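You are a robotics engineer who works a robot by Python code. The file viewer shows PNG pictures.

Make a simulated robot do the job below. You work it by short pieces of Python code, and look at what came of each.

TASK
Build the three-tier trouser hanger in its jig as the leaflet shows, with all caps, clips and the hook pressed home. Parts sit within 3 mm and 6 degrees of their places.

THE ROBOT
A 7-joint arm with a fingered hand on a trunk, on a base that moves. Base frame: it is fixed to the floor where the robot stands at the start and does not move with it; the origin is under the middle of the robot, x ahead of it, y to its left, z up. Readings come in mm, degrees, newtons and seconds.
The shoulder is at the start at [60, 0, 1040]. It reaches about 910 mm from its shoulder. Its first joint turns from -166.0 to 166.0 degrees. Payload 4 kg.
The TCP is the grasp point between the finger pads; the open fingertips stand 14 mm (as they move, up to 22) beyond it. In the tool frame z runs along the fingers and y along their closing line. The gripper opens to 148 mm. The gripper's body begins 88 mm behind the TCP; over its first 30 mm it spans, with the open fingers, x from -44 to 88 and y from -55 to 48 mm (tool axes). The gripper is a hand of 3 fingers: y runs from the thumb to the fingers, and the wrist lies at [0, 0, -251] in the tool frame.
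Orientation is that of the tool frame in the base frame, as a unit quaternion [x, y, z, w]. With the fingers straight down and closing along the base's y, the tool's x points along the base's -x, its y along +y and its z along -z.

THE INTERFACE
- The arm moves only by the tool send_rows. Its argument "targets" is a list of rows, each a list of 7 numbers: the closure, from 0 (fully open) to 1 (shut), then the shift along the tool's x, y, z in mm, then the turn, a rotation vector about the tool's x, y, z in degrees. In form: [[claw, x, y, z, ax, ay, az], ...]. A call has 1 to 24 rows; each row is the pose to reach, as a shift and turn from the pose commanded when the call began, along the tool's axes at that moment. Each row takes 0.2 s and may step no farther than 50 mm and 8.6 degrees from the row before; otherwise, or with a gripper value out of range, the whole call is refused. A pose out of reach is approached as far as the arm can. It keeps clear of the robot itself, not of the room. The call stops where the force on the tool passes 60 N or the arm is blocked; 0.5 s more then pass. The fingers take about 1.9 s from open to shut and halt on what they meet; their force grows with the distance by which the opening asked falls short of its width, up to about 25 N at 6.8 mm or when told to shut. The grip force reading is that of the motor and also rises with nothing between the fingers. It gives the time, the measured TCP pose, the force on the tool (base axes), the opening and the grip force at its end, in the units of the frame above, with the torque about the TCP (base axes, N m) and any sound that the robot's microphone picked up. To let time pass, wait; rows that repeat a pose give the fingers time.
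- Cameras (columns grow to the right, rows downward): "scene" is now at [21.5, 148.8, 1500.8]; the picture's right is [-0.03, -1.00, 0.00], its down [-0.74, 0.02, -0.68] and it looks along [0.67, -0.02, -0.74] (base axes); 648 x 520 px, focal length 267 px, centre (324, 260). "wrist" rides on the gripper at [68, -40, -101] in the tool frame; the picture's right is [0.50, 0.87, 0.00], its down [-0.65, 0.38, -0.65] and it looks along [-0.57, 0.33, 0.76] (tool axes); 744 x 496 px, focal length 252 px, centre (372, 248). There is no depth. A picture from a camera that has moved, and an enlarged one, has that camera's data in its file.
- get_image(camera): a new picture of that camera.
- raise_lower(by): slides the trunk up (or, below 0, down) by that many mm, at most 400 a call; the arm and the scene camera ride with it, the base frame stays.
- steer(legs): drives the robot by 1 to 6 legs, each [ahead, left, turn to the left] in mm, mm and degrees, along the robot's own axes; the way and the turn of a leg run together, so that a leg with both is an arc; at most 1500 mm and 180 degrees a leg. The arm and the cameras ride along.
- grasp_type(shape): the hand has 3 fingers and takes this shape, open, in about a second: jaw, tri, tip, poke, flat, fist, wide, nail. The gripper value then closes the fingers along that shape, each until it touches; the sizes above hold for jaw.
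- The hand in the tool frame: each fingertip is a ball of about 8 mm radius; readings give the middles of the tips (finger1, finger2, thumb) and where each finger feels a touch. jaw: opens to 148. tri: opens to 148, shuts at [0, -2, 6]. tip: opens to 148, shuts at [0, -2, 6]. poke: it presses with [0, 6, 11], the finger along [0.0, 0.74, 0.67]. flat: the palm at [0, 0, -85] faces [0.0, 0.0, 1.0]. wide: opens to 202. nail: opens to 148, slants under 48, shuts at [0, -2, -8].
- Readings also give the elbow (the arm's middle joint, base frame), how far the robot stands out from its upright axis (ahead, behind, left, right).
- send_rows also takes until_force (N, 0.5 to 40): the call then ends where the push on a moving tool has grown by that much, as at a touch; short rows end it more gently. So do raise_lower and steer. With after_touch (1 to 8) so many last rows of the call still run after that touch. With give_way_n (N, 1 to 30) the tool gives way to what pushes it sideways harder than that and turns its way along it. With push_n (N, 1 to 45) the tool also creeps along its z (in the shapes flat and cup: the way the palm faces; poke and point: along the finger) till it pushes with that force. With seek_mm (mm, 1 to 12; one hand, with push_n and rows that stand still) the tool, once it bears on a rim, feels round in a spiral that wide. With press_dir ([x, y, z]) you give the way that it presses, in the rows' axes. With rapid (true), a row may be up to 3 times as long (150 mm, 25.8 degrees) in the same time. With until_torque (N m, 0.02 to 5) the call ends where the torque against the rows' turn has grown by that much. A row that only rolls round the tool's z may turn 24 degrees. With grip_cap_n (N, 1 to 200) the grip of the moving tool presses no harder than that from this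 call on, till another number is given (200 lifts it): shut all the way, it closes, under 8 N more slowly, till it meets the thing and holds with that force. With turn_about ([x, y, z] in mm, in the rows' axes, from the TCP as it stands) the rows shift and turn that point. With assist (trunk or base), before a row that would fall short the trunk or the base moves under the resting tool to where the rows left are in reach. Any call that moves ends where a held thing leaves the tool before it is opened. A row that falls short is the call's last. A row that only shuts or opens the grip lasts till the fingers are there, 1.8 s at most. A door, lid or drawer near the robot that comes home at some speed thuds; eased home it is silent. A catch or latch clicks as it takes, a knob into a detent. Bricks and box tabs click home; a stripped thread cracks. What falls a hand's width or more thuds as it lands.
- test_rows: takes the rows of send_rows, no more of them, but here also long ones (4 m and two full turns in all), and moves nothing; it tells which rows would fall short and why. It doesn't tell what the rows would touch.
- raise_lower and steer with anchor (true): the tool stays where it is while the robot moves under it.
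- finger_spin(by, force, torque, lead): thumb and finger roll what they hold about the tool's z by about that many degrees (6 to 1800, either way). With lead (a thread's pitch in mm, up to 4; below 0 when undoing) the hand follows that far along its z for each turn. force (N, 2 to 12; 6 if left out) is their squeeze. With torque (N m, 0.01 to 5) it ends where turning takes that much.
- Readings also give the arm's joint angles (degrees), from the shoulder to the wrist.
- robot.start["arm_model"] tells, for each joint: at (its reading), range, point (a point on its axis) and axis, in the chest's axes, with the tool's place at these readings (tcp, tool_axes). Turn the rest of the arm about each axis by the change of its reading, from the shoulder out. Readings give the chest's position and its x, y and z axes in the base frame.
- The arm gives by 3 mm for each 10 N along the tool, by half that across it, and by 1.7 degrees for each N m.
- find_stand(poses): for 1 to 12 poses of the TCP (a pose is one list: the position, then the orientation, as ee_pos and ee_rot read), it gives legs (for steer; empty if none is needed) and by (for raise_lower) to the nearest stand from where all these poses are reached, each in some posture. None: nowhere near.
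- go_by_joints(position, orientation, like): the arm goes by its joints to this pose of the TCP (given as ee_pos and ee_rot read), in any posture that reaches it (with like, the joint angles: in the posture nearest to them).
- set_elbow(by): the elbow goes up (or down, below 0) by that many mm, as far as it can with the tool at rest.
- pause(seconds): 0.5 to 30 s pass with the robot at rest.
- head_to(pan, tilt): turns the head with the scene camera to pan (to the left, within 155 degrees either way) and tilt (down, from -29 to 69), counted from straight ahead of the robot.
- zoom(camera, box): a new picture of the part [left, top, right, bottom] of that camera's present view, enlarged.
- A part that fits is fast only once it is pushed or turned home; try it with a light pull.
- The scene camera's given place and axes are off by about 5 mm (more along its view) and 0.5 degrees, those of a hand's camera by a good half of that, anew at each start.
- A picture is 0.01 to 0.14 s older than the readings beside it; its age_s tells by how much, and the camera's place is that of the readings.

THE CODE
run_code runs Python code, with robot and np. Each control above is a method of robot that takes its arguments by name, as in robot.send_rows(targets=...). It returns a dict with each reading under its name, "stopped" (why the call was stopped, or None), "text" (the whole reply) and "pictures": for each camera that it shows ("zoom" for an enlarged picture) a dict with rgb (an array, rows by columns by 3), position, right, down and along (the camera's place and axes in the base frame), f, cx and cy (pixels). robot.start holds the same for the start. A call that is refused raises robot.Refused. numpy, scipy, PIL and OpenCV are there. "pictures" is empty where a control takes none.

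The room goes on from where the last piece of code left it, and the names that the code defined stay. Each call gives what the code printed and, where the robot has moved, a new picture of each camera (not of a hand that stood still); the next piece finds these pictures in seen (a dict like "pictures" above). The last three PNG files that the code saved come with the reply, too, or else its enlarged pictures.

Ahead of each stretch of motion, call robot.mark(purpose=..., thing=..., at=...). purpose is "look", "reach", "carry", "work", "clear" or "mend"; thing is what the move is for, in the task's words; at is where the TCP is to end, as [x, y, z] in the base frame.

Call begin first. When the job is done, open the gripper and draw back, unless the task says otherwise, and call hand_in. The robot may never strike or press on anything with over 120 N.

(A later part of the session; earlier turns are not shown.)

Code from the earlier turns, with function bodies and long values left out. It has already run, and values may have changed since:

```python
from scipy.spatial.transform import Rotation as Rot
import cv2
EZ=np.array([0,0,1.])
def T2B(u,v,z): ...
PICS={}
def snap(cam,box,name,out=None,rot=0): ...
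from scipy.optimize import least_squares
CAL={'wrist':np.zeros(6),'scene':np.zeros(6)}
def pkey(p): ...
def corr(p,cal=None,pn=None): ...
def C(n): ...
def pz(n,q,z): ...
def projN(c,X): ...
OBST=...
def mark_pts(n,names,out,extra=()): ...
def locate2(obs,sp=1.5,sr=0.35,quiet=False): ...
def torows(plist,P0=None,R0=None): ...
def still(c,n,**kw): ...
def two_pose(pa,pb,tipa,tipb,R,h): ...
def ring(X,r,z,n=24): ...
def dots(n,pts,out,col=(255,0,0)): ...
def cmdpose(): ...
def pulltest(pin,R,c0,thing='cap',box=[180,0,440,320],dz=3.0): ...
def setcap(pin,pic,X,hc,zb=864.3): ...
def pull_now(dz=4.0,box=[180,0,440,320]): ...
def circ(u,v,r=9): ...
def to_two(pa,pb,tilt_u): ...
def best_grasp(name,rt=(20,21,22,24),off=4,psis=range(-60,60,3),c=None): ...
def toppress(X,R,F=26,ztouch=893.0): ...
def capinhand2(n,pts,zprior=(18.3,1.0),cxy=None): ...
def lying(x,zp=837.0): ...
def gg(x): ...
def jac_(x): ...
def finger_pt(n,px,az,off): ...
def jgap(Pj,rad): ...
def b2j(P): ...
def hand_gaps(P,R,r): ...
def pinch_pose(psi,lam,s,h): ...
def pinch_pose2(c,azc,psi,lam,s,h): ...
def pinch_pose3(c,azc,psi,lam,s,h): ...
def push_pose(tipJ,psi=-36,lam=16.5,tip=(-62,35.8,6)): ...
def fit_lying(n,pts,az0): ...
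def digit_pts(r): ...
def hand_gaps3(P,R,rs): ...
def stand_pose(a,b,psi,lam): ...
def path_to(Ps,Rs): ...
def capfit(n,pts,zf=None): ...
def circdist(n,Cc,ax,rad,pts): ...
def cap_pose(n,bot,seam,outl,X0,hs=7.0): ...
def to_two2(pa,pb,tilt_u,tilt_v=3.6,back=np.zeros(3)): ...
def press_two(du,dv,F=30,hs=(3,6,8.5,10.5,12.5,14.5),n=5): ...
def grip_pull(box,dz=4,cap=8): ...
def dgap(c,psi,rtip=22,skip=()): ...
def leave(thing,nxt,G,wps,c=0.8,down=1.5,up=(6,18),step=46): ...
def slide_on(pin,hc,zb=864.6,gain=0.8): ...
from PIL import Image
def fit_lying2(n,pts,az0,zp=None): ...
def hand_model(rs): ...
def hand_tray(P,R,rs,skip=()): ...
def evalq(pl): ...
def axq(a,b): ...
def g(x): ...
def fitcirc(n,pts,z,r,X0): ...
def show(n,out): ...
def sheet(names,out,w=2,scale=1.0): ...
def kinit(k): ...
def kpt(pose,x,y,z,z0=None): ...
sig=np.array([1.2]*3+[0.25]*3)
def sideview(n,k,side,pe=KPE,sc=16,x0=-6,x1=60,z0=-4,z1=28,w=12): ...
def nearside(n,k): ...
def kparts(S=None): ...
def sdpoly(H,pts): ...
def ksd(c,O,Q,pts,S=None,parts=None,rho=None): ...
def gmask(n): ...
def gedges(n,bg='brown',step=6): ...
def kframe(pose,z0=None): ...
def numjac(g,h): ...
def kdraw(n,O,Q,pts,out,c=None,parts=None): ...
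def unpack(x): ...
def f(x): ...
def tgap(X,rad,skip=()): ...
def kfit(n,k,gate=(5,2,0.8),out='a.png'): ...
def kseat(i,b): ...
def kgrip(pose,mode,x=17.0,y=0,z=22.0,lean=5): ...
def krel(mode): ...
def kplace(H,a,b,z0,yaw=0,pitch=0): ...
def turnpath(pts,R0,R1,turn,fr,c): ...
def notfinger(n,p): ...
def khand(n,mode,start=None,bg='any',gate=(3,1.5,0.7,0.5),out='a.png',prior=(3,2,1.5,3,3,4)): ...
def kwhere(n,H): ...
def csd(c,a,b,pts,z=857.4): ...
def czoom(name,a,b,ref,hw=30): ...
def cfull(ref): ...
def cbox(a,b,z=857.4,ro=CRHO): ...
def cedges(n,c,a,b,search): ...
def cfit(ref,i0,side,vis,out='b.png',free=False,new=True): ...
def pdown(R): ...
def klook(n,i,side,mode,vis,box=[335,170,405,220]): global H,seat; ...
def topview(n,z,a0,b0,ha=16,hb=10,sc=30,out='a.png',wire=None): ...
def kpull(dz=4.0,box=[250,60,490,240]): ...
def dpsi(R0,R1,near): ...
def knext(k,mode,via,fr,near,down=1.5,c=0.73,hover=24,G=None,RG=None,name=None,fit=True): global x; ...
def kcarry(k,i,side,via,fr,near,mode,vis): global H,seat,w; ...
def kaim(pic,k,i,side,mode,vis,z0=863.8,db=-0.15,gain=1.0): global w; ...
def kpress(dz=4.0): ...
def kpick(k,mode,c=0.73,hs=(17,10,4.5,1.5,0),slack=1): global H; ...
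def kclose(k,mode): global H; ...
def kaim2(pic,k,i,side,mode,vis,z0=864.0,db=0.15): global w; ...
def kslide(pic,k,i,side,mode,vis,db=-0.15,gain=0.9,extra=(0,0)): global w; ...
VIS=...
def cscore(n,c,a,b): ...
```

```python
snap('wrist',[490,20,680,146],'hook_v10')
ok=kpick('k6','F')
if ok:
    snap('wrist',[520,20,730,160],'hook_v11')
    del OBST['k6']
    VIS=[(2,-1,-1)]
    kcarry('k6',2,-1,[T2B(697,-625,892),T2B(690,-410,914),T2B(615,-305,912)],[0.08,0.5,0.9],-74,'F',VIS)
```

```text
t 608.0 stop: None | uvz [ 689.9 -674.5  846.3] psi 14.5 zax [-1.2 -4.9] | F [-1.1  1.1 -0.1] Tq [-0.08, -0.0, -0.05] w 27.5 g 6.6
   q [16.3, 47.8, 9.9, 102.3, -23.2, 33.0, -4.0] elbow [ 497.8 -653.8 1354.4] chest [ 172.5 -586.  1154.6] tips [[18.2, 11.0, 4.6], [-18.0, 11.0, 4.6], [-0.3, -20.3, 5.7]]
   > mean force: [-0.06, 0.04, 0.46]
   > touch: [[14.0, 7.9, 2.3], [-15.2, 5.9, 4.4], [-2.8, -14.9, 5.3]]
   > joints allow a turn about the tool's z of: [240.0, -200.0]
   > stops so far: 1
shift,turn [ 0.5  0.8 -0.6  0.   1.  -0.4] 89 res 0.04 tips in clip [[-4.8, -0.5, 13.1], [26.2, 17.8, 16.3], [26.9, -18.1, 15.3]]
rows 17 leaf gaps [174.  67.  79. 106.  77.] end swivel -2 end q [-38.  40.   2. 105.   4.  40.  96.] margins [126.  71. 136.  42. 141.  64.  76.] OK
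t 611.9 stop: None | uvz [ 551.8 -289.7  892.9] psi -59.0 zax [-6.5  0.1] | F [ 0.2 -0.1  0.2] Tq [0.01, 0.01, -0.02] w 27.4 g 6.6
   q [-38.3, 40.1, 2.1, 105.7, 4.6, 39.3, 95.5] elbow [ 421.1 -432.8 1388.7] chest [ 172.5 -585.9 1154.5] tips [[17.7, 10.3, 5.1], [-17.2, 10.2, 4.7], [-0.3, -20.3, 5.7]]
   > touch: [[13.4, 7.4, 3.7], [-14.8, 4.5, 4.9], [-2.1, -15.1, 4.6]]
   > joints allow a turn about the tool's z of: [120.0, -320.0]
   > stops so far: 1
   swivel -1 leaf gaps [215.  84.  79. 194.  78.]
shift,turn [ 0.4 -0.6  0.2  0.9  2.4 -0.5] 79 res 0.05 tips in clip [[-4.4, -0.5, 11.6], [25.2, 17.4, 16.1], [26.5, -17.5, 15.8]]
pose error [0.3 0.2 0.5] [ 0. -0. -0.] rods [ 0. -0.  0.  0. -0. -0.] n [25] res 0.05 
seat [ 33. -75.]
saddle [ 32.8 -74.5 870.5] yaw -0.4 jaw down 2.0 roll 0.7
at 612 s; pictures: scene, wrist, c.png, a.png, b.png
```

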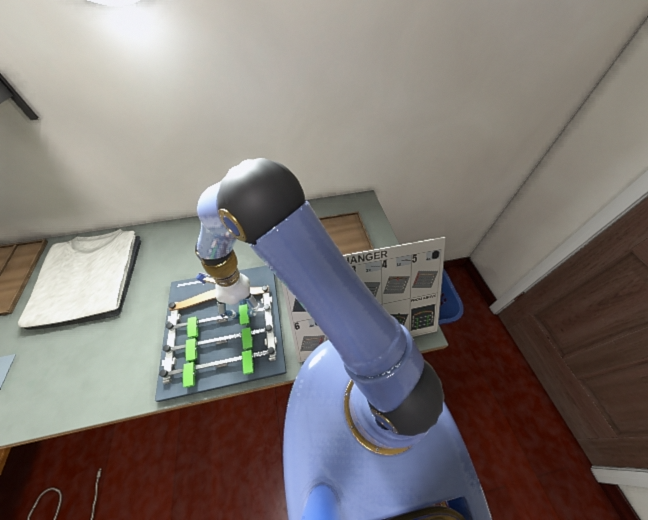

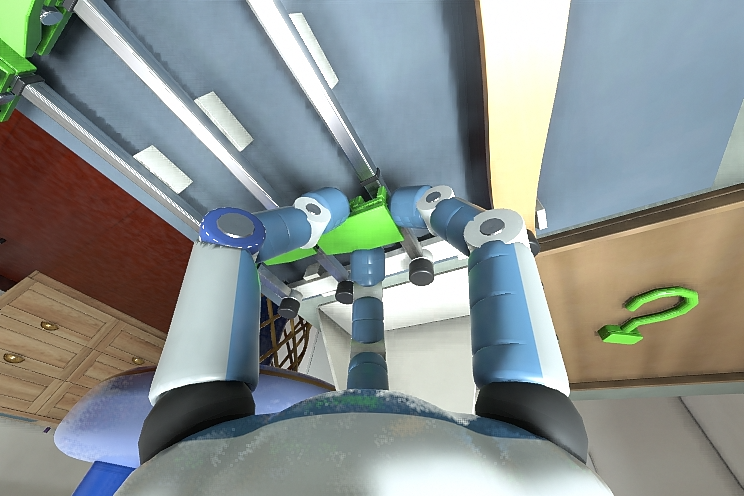

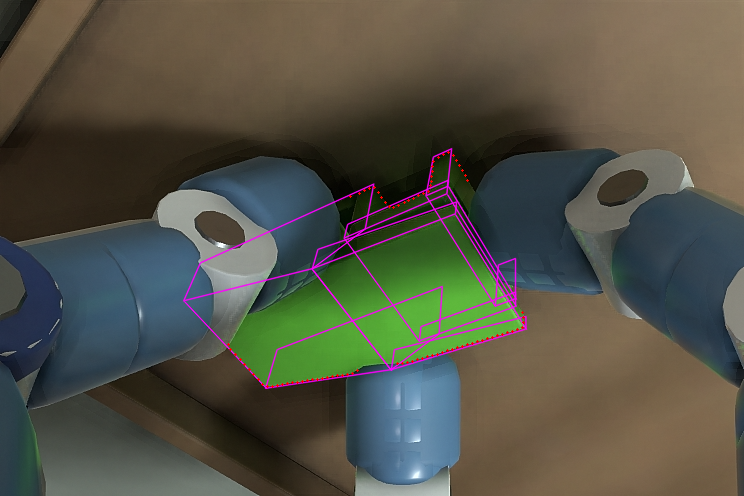

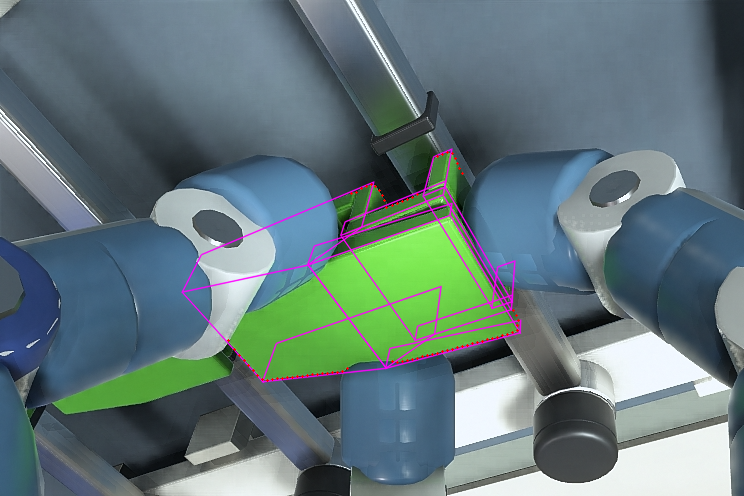

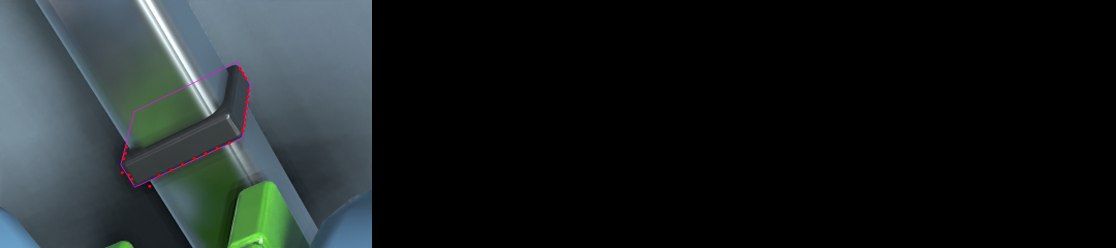

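```python
snap('wrist',[585,275,710,358],'hook_v12')
kaim2('k6f','k6',2,-1,'F',VIS)
```

```text
t 612.6 stop: None | uvz [ 552.9 -290.3  886.8] psi -59.1 zax [-9.   0.4] | F [ 0.3  0.6 -0.3] Tq [-0.03, 0.01, 0.0] w 27.4 g 7.2
   q [-36.3, 41.8, 3.3, 104.0, 5.7, 41.0, 93.4] elbow [ 432.5 -432.2 1383.2] chest [ 172.4 -585.8 1154.5] tips [[17.7, 10.3, 5.1], [-17.2, 10.2, 4.7], [-0.3, -20.3, 5.7]]
   > touch: [[13.4, 7.2, 4.0], [-14.0, 4.5, 5.3], [-3.4, -14.6, 4.8]]
   > joints allow a turn about the tool's z of: [120.0, -320.0]
   > stops so far: 1
shift,turn [-0.1 -0.1  0.1 -0.  -0.   0.1] 82 res 0.05 tips in clip [[-4.3, -0.4, 11.5], [25.3, 17.5, 16.0], [26.6, -17.4, 15.6]]
pose error [ 1.3 -0.7  0.8] [-0. -0. -0.] rods [-0.  -0.  -0.  -0.  -0.1  0.1] n [25] res 0.05 
seat [ 32.9 -74.9]
saddle [ 33.1 -74.5 865.1] yaw -0.2 jaw down -0.5 roll 0.2
off [0.15, 0.4]
at 613 s; pictures: scene, wrist, a.png, b.png, c.png
```

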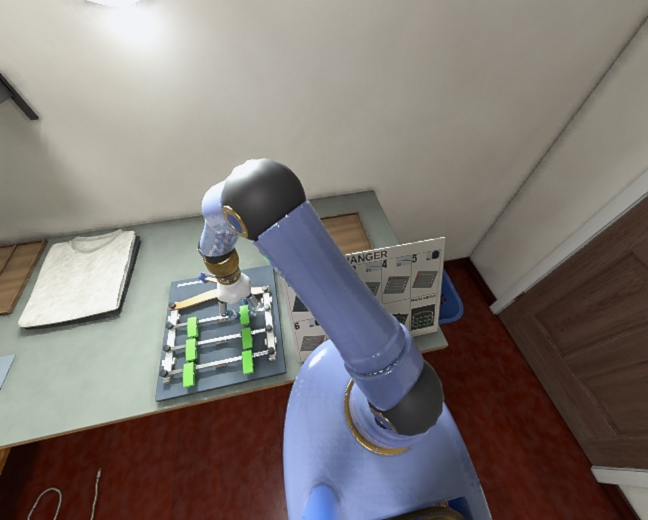

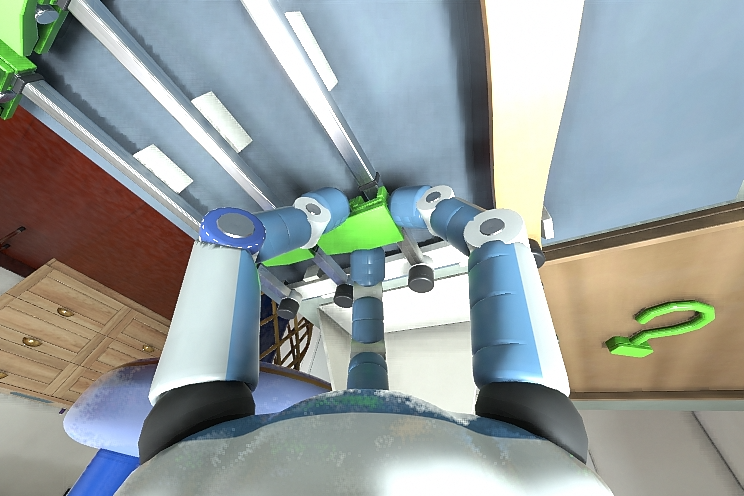

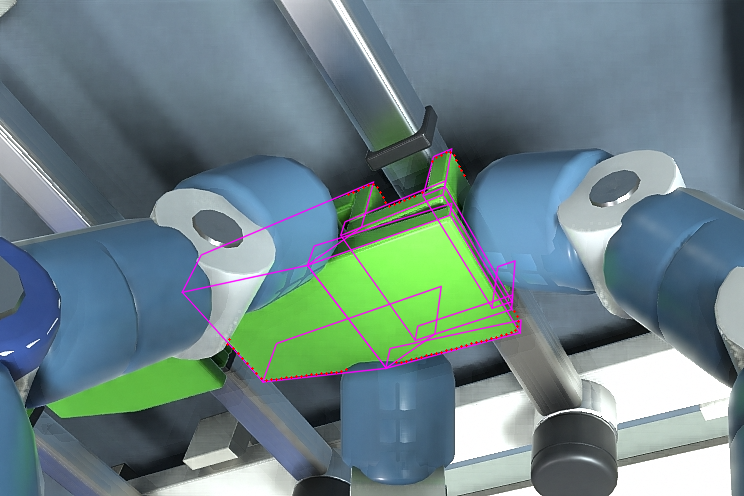

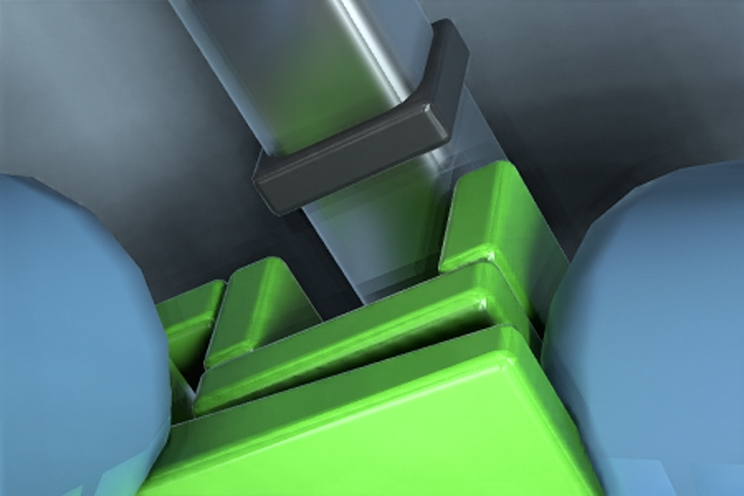

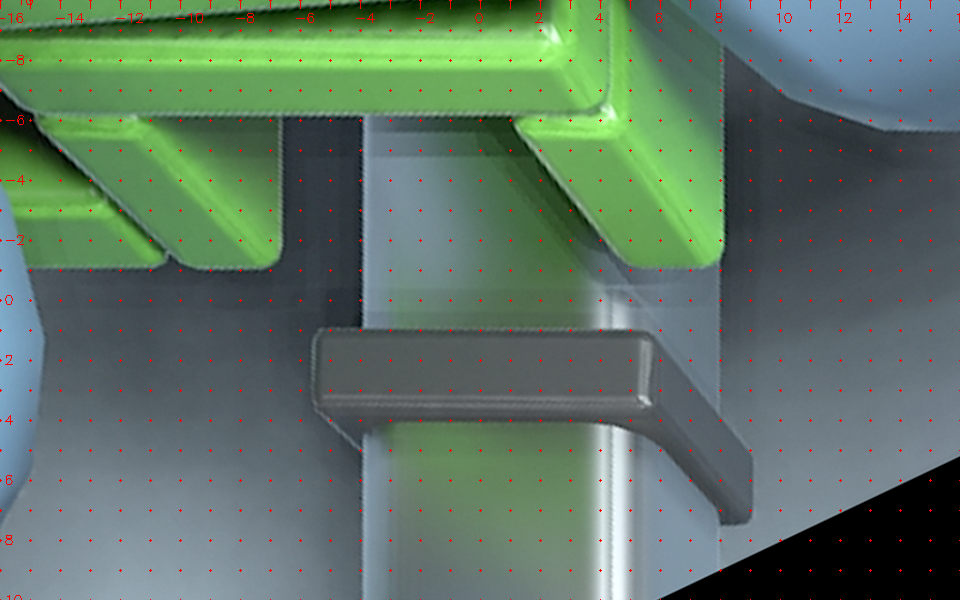

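```python
r=kslide('k6i','k6',2,-1,'F',VIS,db=0.15,gain=1.0,extra=(0.15,0))
```

```text
t 614.8 stop: stopped in row 8: the force on the tool changed by as much as was asked; the commanded pose now lies on the row's line, as far along as the tool got | uvz [ 555.2 -291.1  876.4] psi -59.2 zax [-8.9  0.4] | F [-0.1  0.1  1.4] Tq [-0.02, 0.07, 0.01] w 27.5 g 7.1
   q [-36.3, 43.3, 3.2, 103.9, 5.8, 39.6, 93.2] elbow [ 437.5 -430.1 1375.4] chest [ 172.4 -585.8 1154.5] tips [[18.5, 9.3, 4.8], [-17.2, 10.2, 4.7], [-0.3, -20.3, 5.7]]
   > touch: [[13.1, 6.0, 3.7], [-15.4, 4.6, 5.1], [-3.5, -15.0, 5.1]]
   > joints allow a turn about the tool's z of: [120.0, -320.0]
   > heard: snap
   > stops so far: 1
   > stopped in row 8: the force on the tool changed by as much as was asked; the commanded pose now lies on the row's line, as far along as the tool got
shift,turn [ 0.2  0.1 -0.1 -0.3  0.3  1.1] 78 res 0.03 tips in clip [[-4.7, -1.3, 11.7], [25.5, 17.2, 16.2], [26.0, -17.6, 15.7]]
pose error [-0.2 -0.7  0.2] [-0.  0.  0.] rods [-0.  -0.   0.   0.   0.   0.1] n [14] res 0.02 
seat [ 33.  -74.9]
saddle [ 32.7 -74.2 854.4] yaw 0.8 jaw down -0.1 roll -0.1
off [-0.33, 0.72]
at 615 s; pictures: scene, wrist, a.png, c.png, b.png
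```

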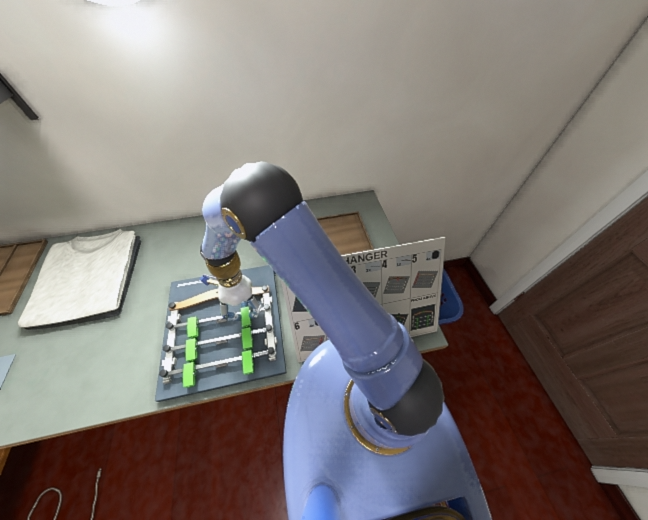

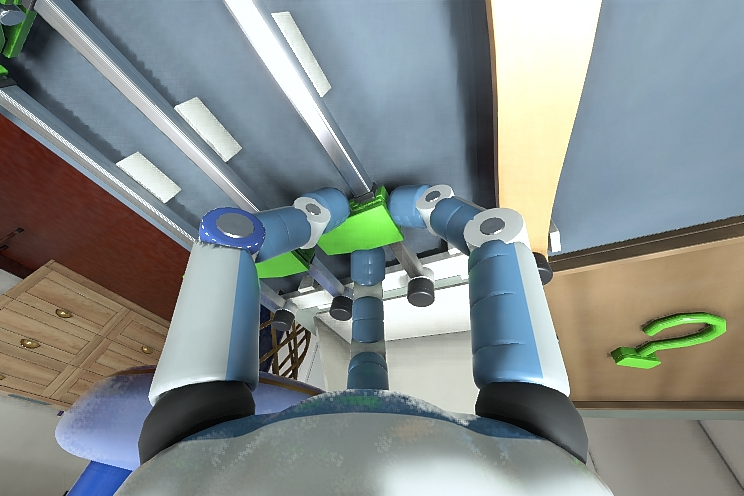

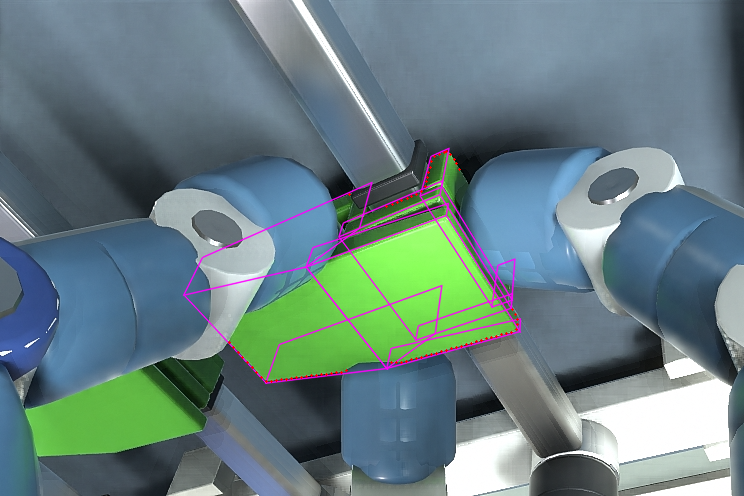

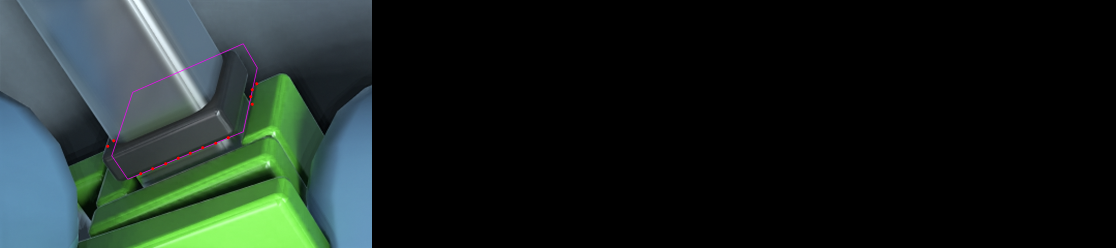

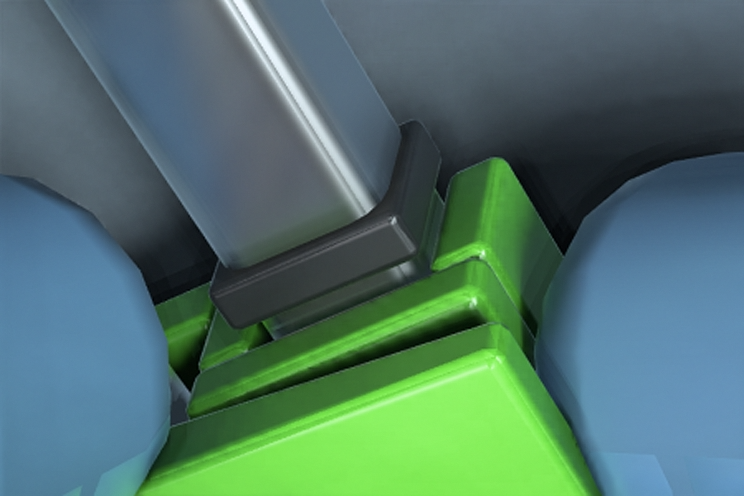

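```python
r=kpress(5.0)
snap('wrist',[335,170,405,220],'k6m')
sheet(['pl0','pl1','k6jz','k6m'],'a.png')
sheet(['hook_v1','hook_v2','hook_v3','hook_v4','hook_v5','hook_v6'],'b.png');sheet(['hook_v7','hook_v8','hook_v9','hook_v10','hook_v11','hook_v12'],'c.png')
```

```text
t 615.5 stop: None | uvz [ 554.9 -290.5  875.3] psi -58.9 zax [-8.8  0.5] | F [0.4 0.6 8.2] Tq [0.01, 0.04, 0.06] w 28.1 g 13.5
   q [-36.2, 43.5, 3.2, 103.8, 5.8, 39.4, 93.0] elbow [ 439.3 -429.  1375.7] chest [ 172.2 -586.  1154.7] tips [[16.0, 9.1, 4.1], [-18.0, 8.1, 4.7], [-0.3, -20.3, 5.7]]
   > mean force: [0.53, 0.2, 5.13]
   > touch: [[11.8, 6.1, 5.2], [-15.1, 5.0, 4.4], [-2.6, -15.5, 4.2]]
   > joints allow a turn about the tool's z of: [120.0, -320.0]
   > stops so far: 1
t 616.8 stop: None | uvz [ 553.2 -290.6  878.1] psi -59.2 zax [-8.8  0.4] | F [-0.   0.7 -2.5] Tq [-0.06, -0.02, 0.06] w 27.3 g 12.9
   q [-36.3, 42.9, 3.1, 103.9, 5.8, 40.0, 93.2] elbow [ 438.8 -430.5 1375.5] chest [ 172.5 -585.8 1154.5] tips [[16.2, 8.8, 4.7], [-18.0, 8.1, 4.7], [-0.3, -20.3, 5.7]]
   > touch: [[11.2, 5.5, 5.0], [-15.3, 5.0, 4.9], [-2.7, -15.9, 5.6]]
   > joints allow a turn about the tool's z of: [120.0, -320.0]
   > stops so far: 1
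at 617 s; pictures: scene, wrist, a.png, b.png, c.png
```

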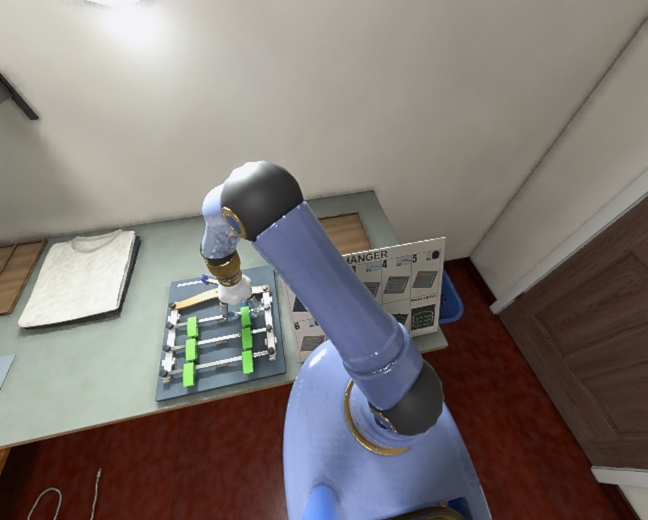

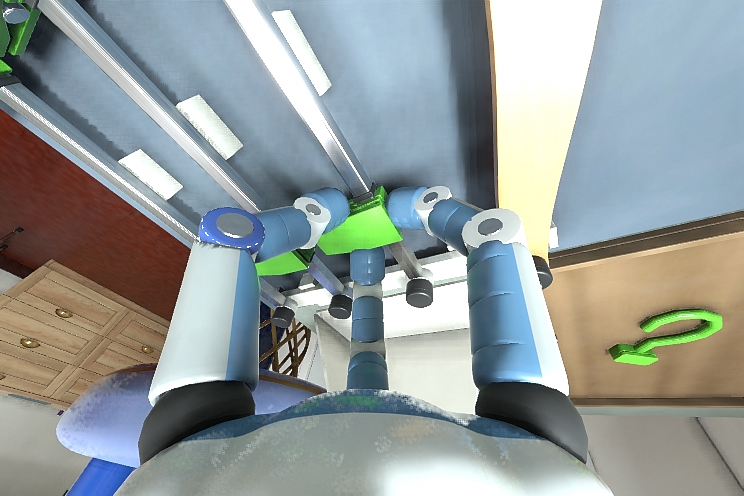

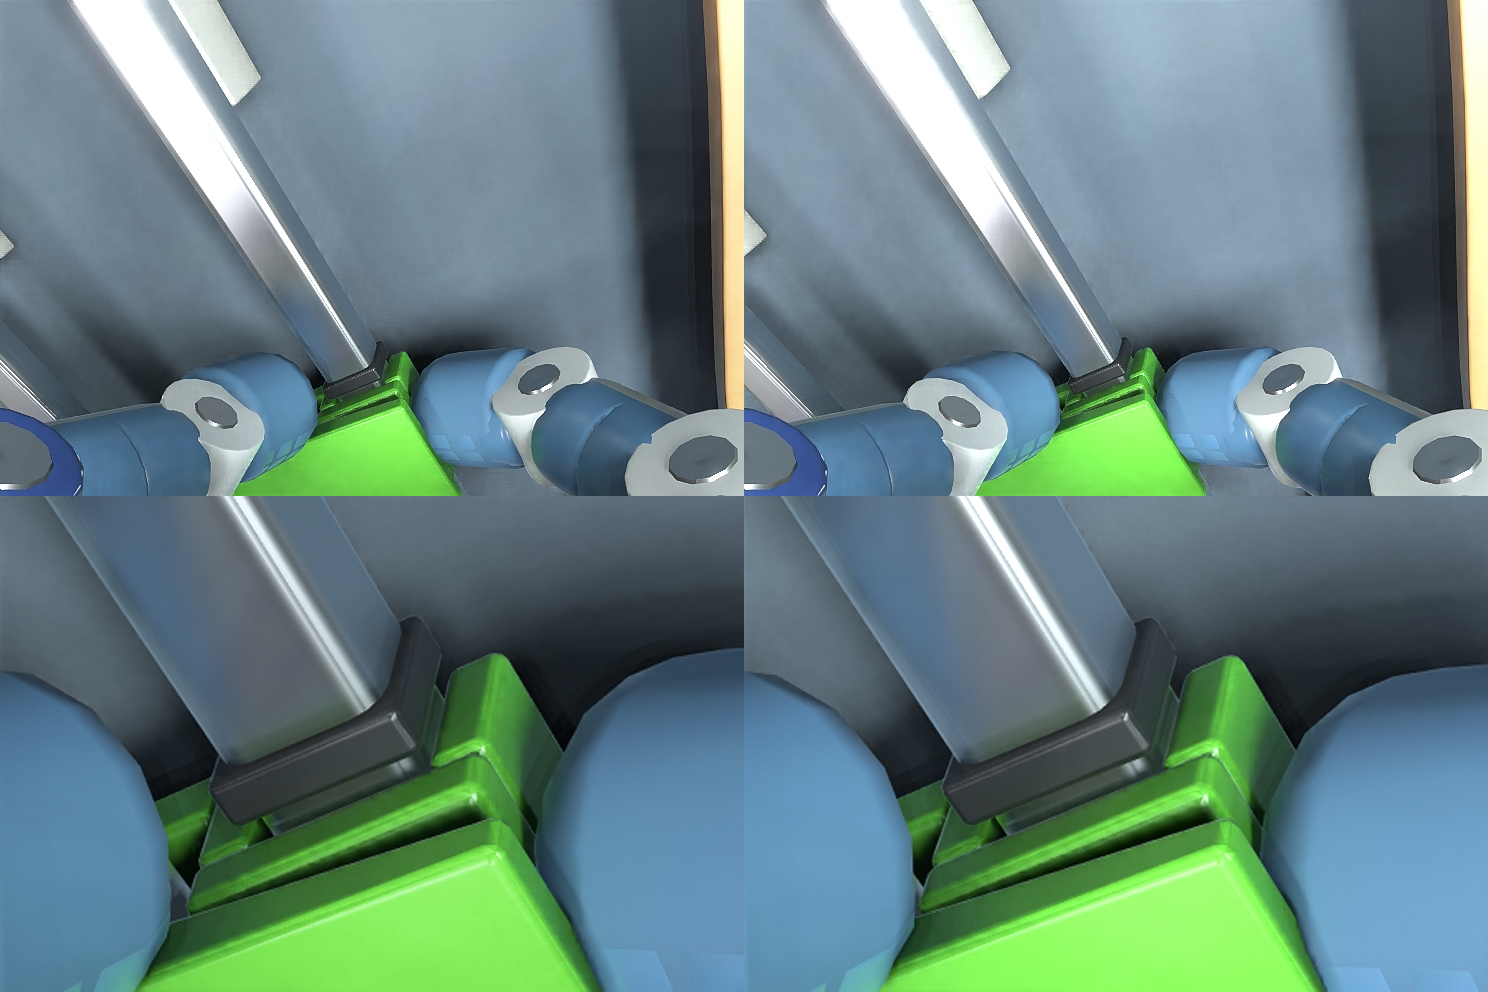

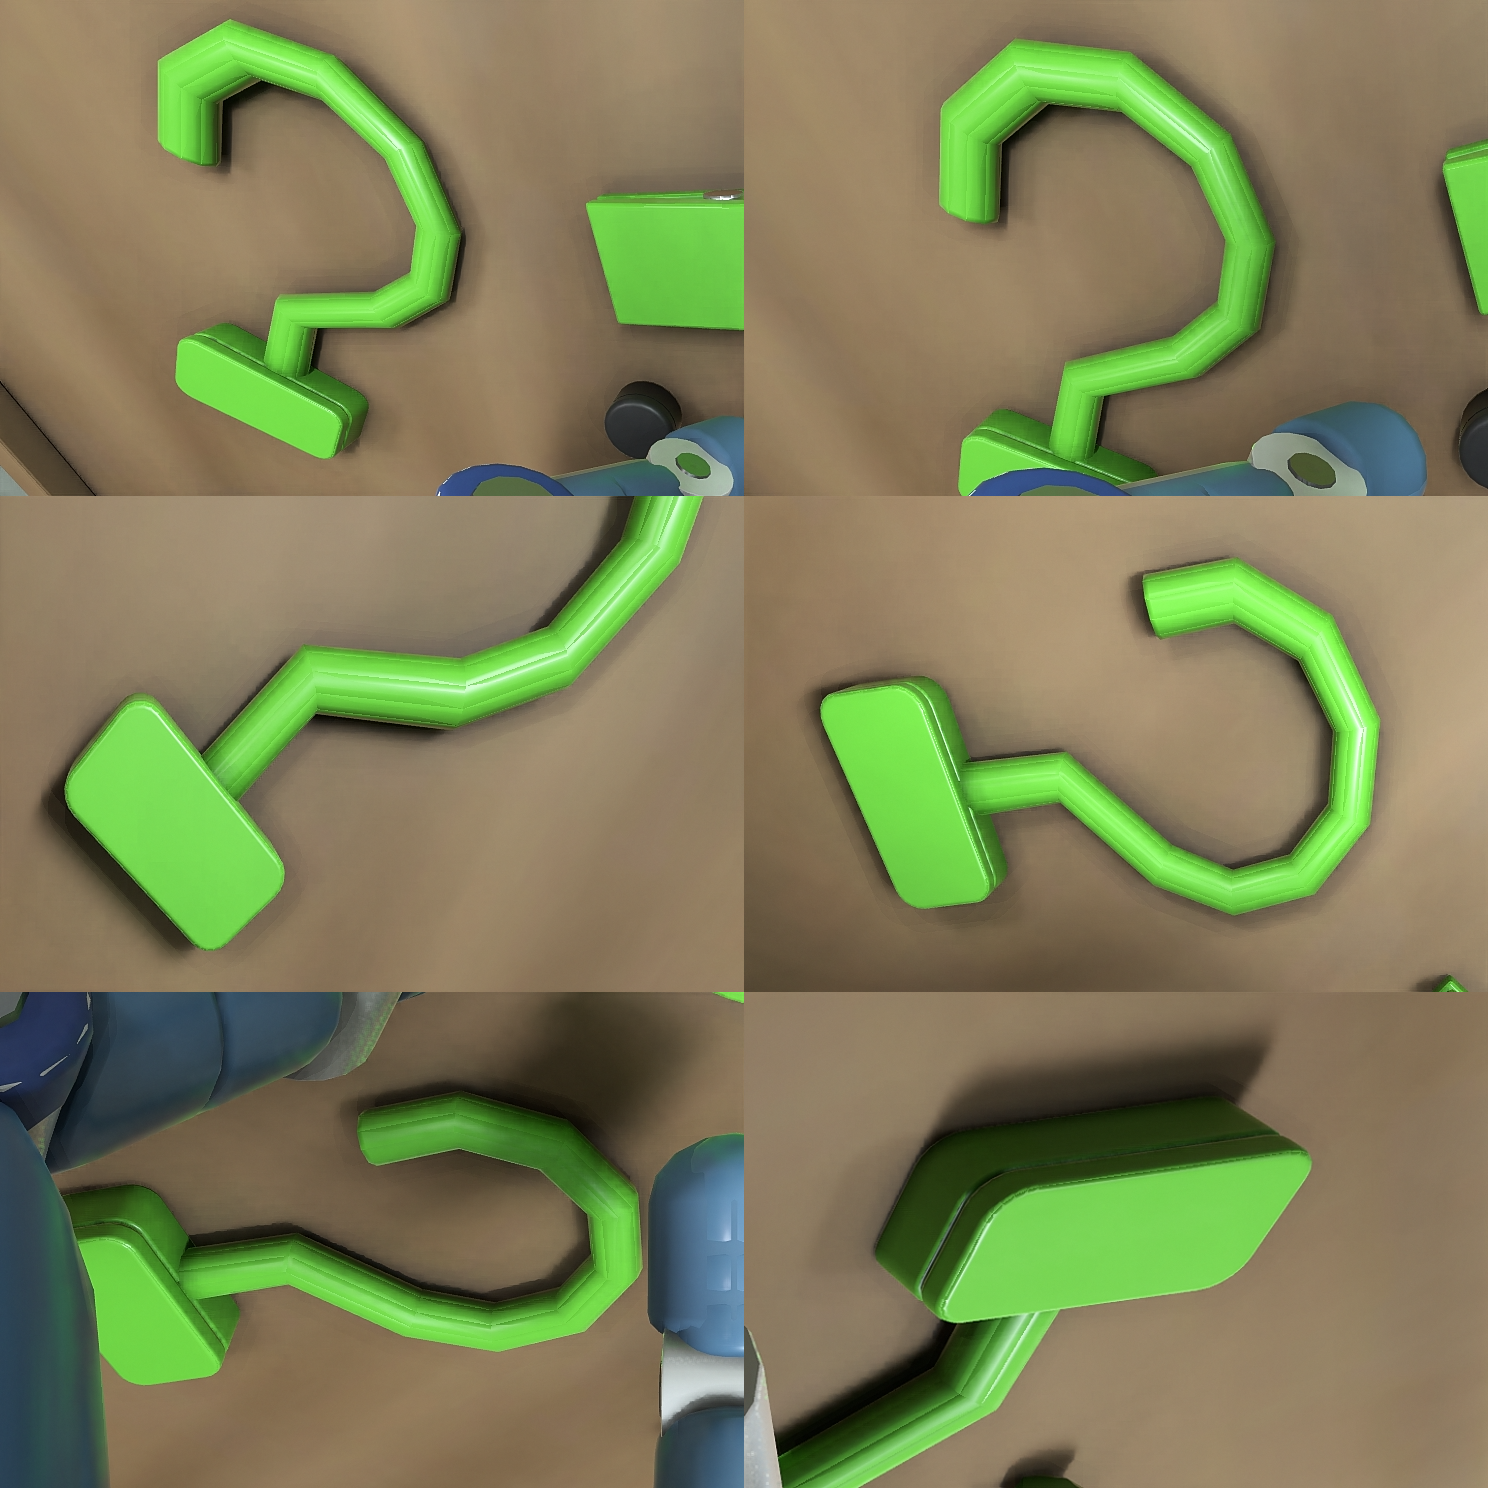

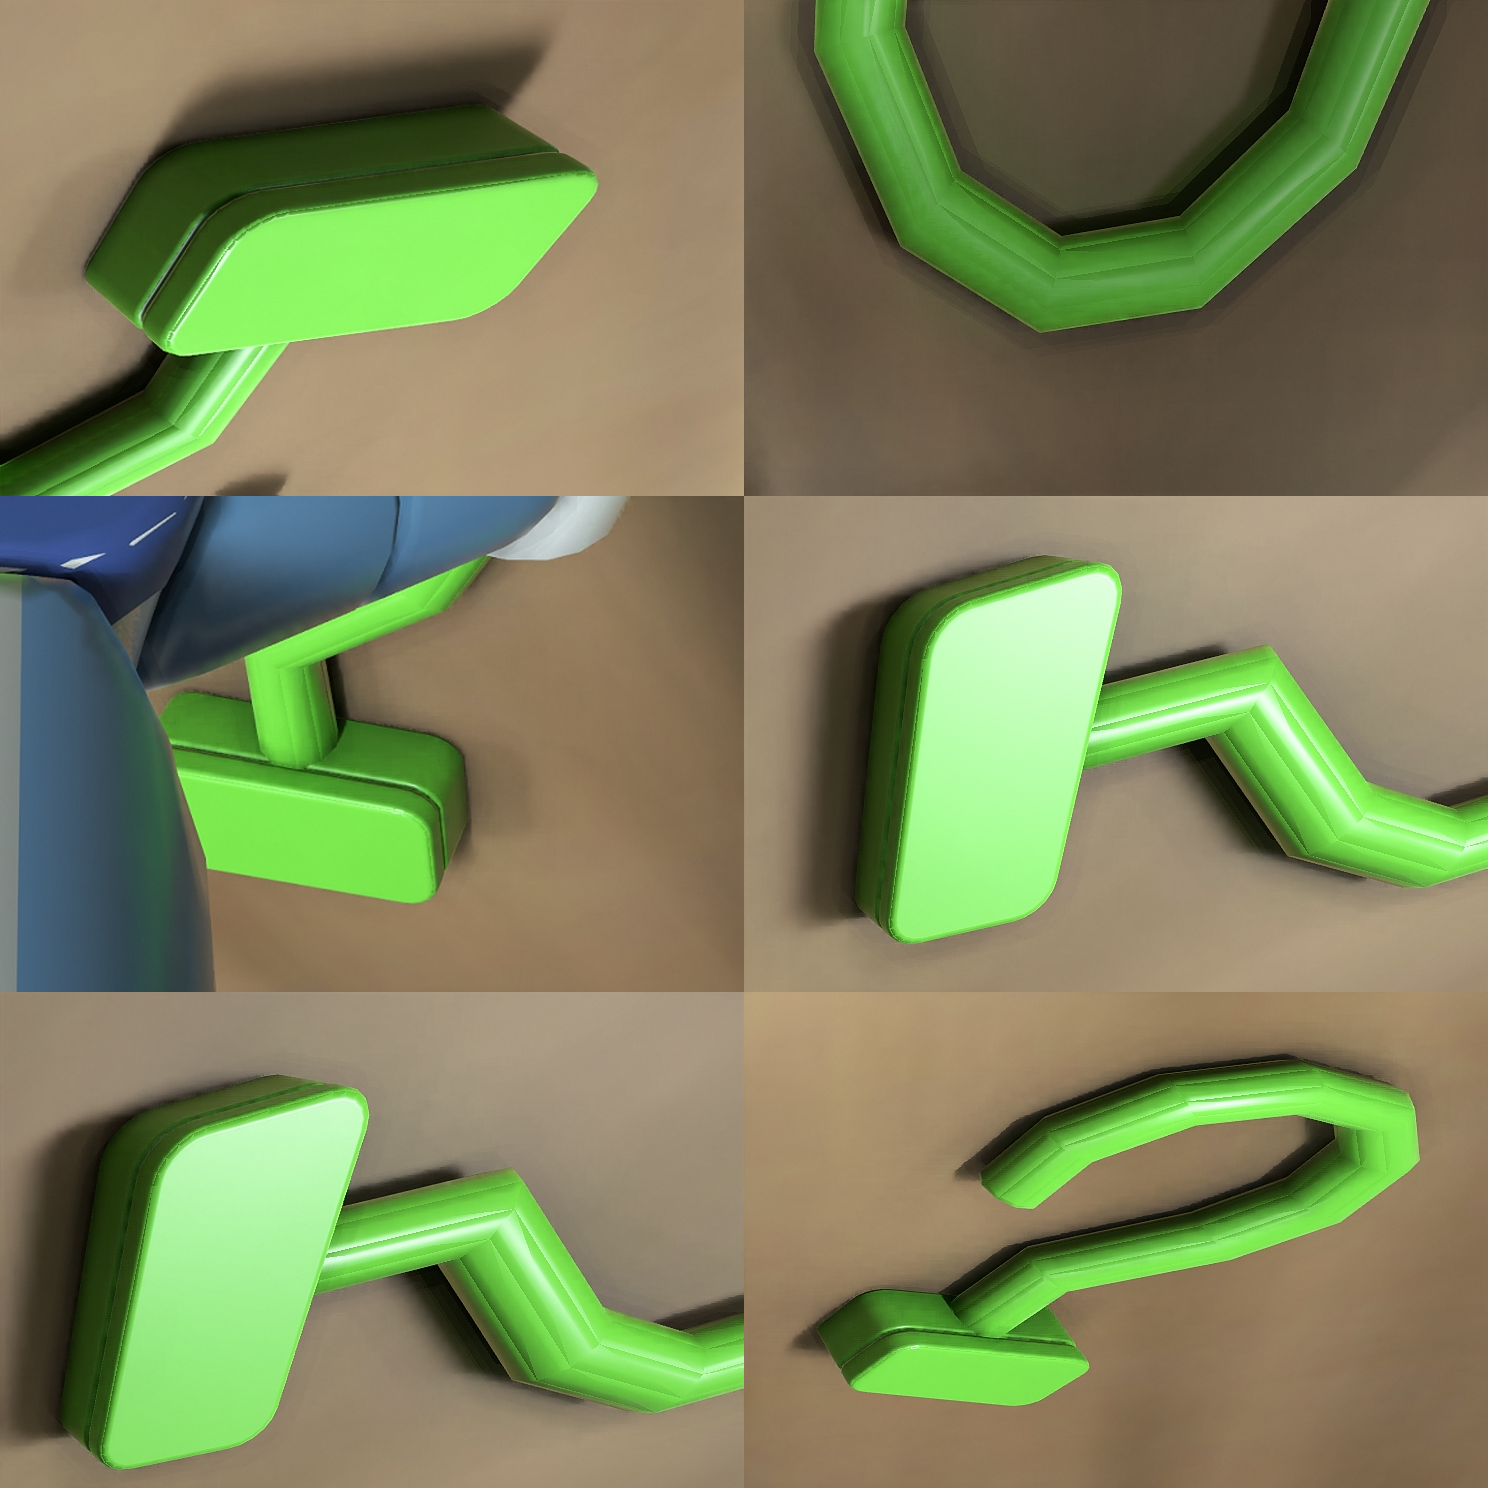

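```python
cb=np.array([pz('hook_v4',q,834) for q in [(73,190),(185,176),(252,407),(160,418)]]);wv=np.array([pz('hook_v4',q,827) for q in [(225,291),(318,281),(418,371),(490,395),(557,378),(607,320),(612,228),(570,140),(490,92),(408,109)]])
ctr=cb.mean(0)[:2];d=(cb[1]+cb[2]-cb[0]-cb[3])[:2];az=np.degrees(np.arctan2(d[1],d[0]));print(cb,ctr,az)
Rz=np.array([[np.cos(np.radians(az)),np.sin(np.radians(az))],[-np.sin(np.radians(az)),np.cos(np.radians(az))]]);WV=(wv[:,:2]-ctr)@Rz.T;print(WV.round(1),(cb[:,:2]-ctr)@Rz.T)
def hblock(S,ro):
    hx,hy,hz,rc=S[:4];out=[]
    for sx,sy,a0 in ((1,1,0),(-1,1,90),(-1,-1,180),(1,-1,270)):
        for a in np.radians(a0+np.arange(0,91,22.5)):
            for z in (ro,hz-ro): out.append((sx*(hx-rc)+(rc-ro)*np.cos(a),sy*(hy-rc)+(rc-ro)*np.sin(a),z))
    return np.array(out)
def hsd(c,O,Q,pts,S,W,wire=True):
    d=ksd(c,O,Q,pts,parts=[hblock(S,0.6)],rho=0.6)
    if not wire: return d
    pos=np.array(c['position']);ray=np.array(c['along'])+np.outer((pts[:,0]-c['cx'])/c['f'],c['right'])+np.outer((pts[:,1]-c['cy'])/c['f'],c['down']);ray/=np.linalg.norm(ray,axis=1)[:,None]
    V=O+np.column_stack([W,np.full(len(W),S[5])])@Q.T-pos;best=np.full(len(pts),1e9)
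    for A,B in zip(V[:-1],V[1:]):
        a=A-ray*(ray@A)[:,None];e=(B-A)-ray*(ray@(B-A))[:,None];t=np.clip(-(a*e).sum(1)/(e*e).sum(1),0,1);best=np.minimum(best,np.linalg.norm(a+e*t[:,None],axis=1))
    return np.minimum(d,best-S[4])
def hframe(p):
    O,Q=kframe(p[:3]);Q=Q@Rot.from_rotvec(np.radians([p[3],p[4],0])).as_matrix();return O+EZ*(abs(np.sin(np.radians(p[4])))*7),Q
HV=['hook_v%d'%i for i in (1,2,3,4,5,6,7,8,9,10,11,12)];hkeys=sorted({pkey(PICS[n]) for n in HV},key=str)
HE={n:gedges(n,step=14) for n in HV}
def unp(x): 
    W=np.vstack([[5,0],[x[11],0],x[12:28].reshape(-1,2)]);return x[:6],x[6:11],W,{k:x[28+6*i:34+6*i] for i,k in enumerate(hkeys)}
xh=np.r_[[8,16,11,3.5,3.3,4],ctr,az,0,0,WV[1,0],WV[2:].ravel(),np.zeros(6*len(hkeys))]
for gt in (3.5,1.5,0.7):
    S,p,W,pe=unp(xh);E={n:HE[n][np.abs(hsd(corr(PICS[n],CAL,pe),*hframe(p),HE[n],S,W))<gt] for n in HV}
    def f(x):
        S,p,W,pe=unp(x);O,Q=hframe(p)
        return np.concatenate([hsd(corr(PICS[n],CAL,pe),O,Q,E[n],S,W)/0.3 for n in HV]+[v/sig for v in pe.values()])
    s=least_squares(f,xh,jac=numjac(f,0.02),loss='soft_l1',max_nfev=5);xh=s.x
HS,HP,HW,pe=unp(xh);print('shape',HS.round(2).tolist(),'pose',HP,'wire',HW.round(1).tolist(),np.median(np.abs(s.fun))*0.3,[len(E[n]) for n in HV])
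def hdraw(n,O,Q,pts,c=None):
    im=np.ascontiguousarray(np.asarray(PICS[n]['rgb']).astype(np.uint8).copy());c=c or C(n);uv=projN(c,O+hblock(HS,0)@Q.T)
    for s_ in (0,1): cv2.polylines(im,[np.round(uv[s_::2]*8).astype(np.int32)],True,(255,0,255),1,cv2.LINE_AA,3)
    uv=projN(c,O+np.column_stack([HW,np.full(len(HW),HS[5])])@Q.T);cv2.polylines(im,[np.round(uv*8).astype(np.int32)],False,(255,0,255),1,cv2.LINE_AA,3)
    for p in pts: cv2.circle(im,(int(p[0]),int(p[1])),2,(255,0,0),-1)
    return im
Image.fromarray(np.vstack([np.hstack([hdraw(n,*hframe(HP),E[n],corr(PICS[n],CAL,pe)) for n in vv]) for vv in (('hook_v4','hook_v7'),('hook_v11','hook_v12'))])).save('a.png')
sheet(['studs_v1','studs_v2','studs_v3','pin2'],'b.png')
```

```text
[[ 686.1 -575.7  834. ]
 [ 695.7 -559.5  834. ]
 [ 724.9 -579.7  834. ]
 [ 715.9 -595.3  834. ]] [ 705.6 -577.6] 59.70972756837626
[[  7.6   0.2]
 [ 24.7  -0. ]
 [ 38.6 -16.6]
 [ 51.3 -22.2]
 [ 64.7 -20.5]
 [ 75.3 -11.7]
 [ 77.9   2.5]
 [ 72.5  15.3]
 [ 60.7  22.7]
 [ 47.1  22. ]] [[ -8.2  17.8]
 [ 10.6  17.7]
 [  7.8 -17.7]
 [-10.2 -17.8]]
shape [8.94, 16.85, 11.81, 3.74, 3.77, 4.79] pose [ 705.1 -578.5   60.1   -0.1    0.1] wire [[5.0, 0.0], [25.9, 0.0], [39.7, -16.1], [51.9, -22.4], [65.5, -20.7], [75.8, -11.4], [78.8, 2.0], [73.5, 14.9], [61.6, 22.2], [48.7, 21.8]] 0.05970628921982102 [104, 109, 106, 144, 115, 79, 80, 80, 53, 108, 112, 109]
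at 617 s; pictures: a.png, b.png
```

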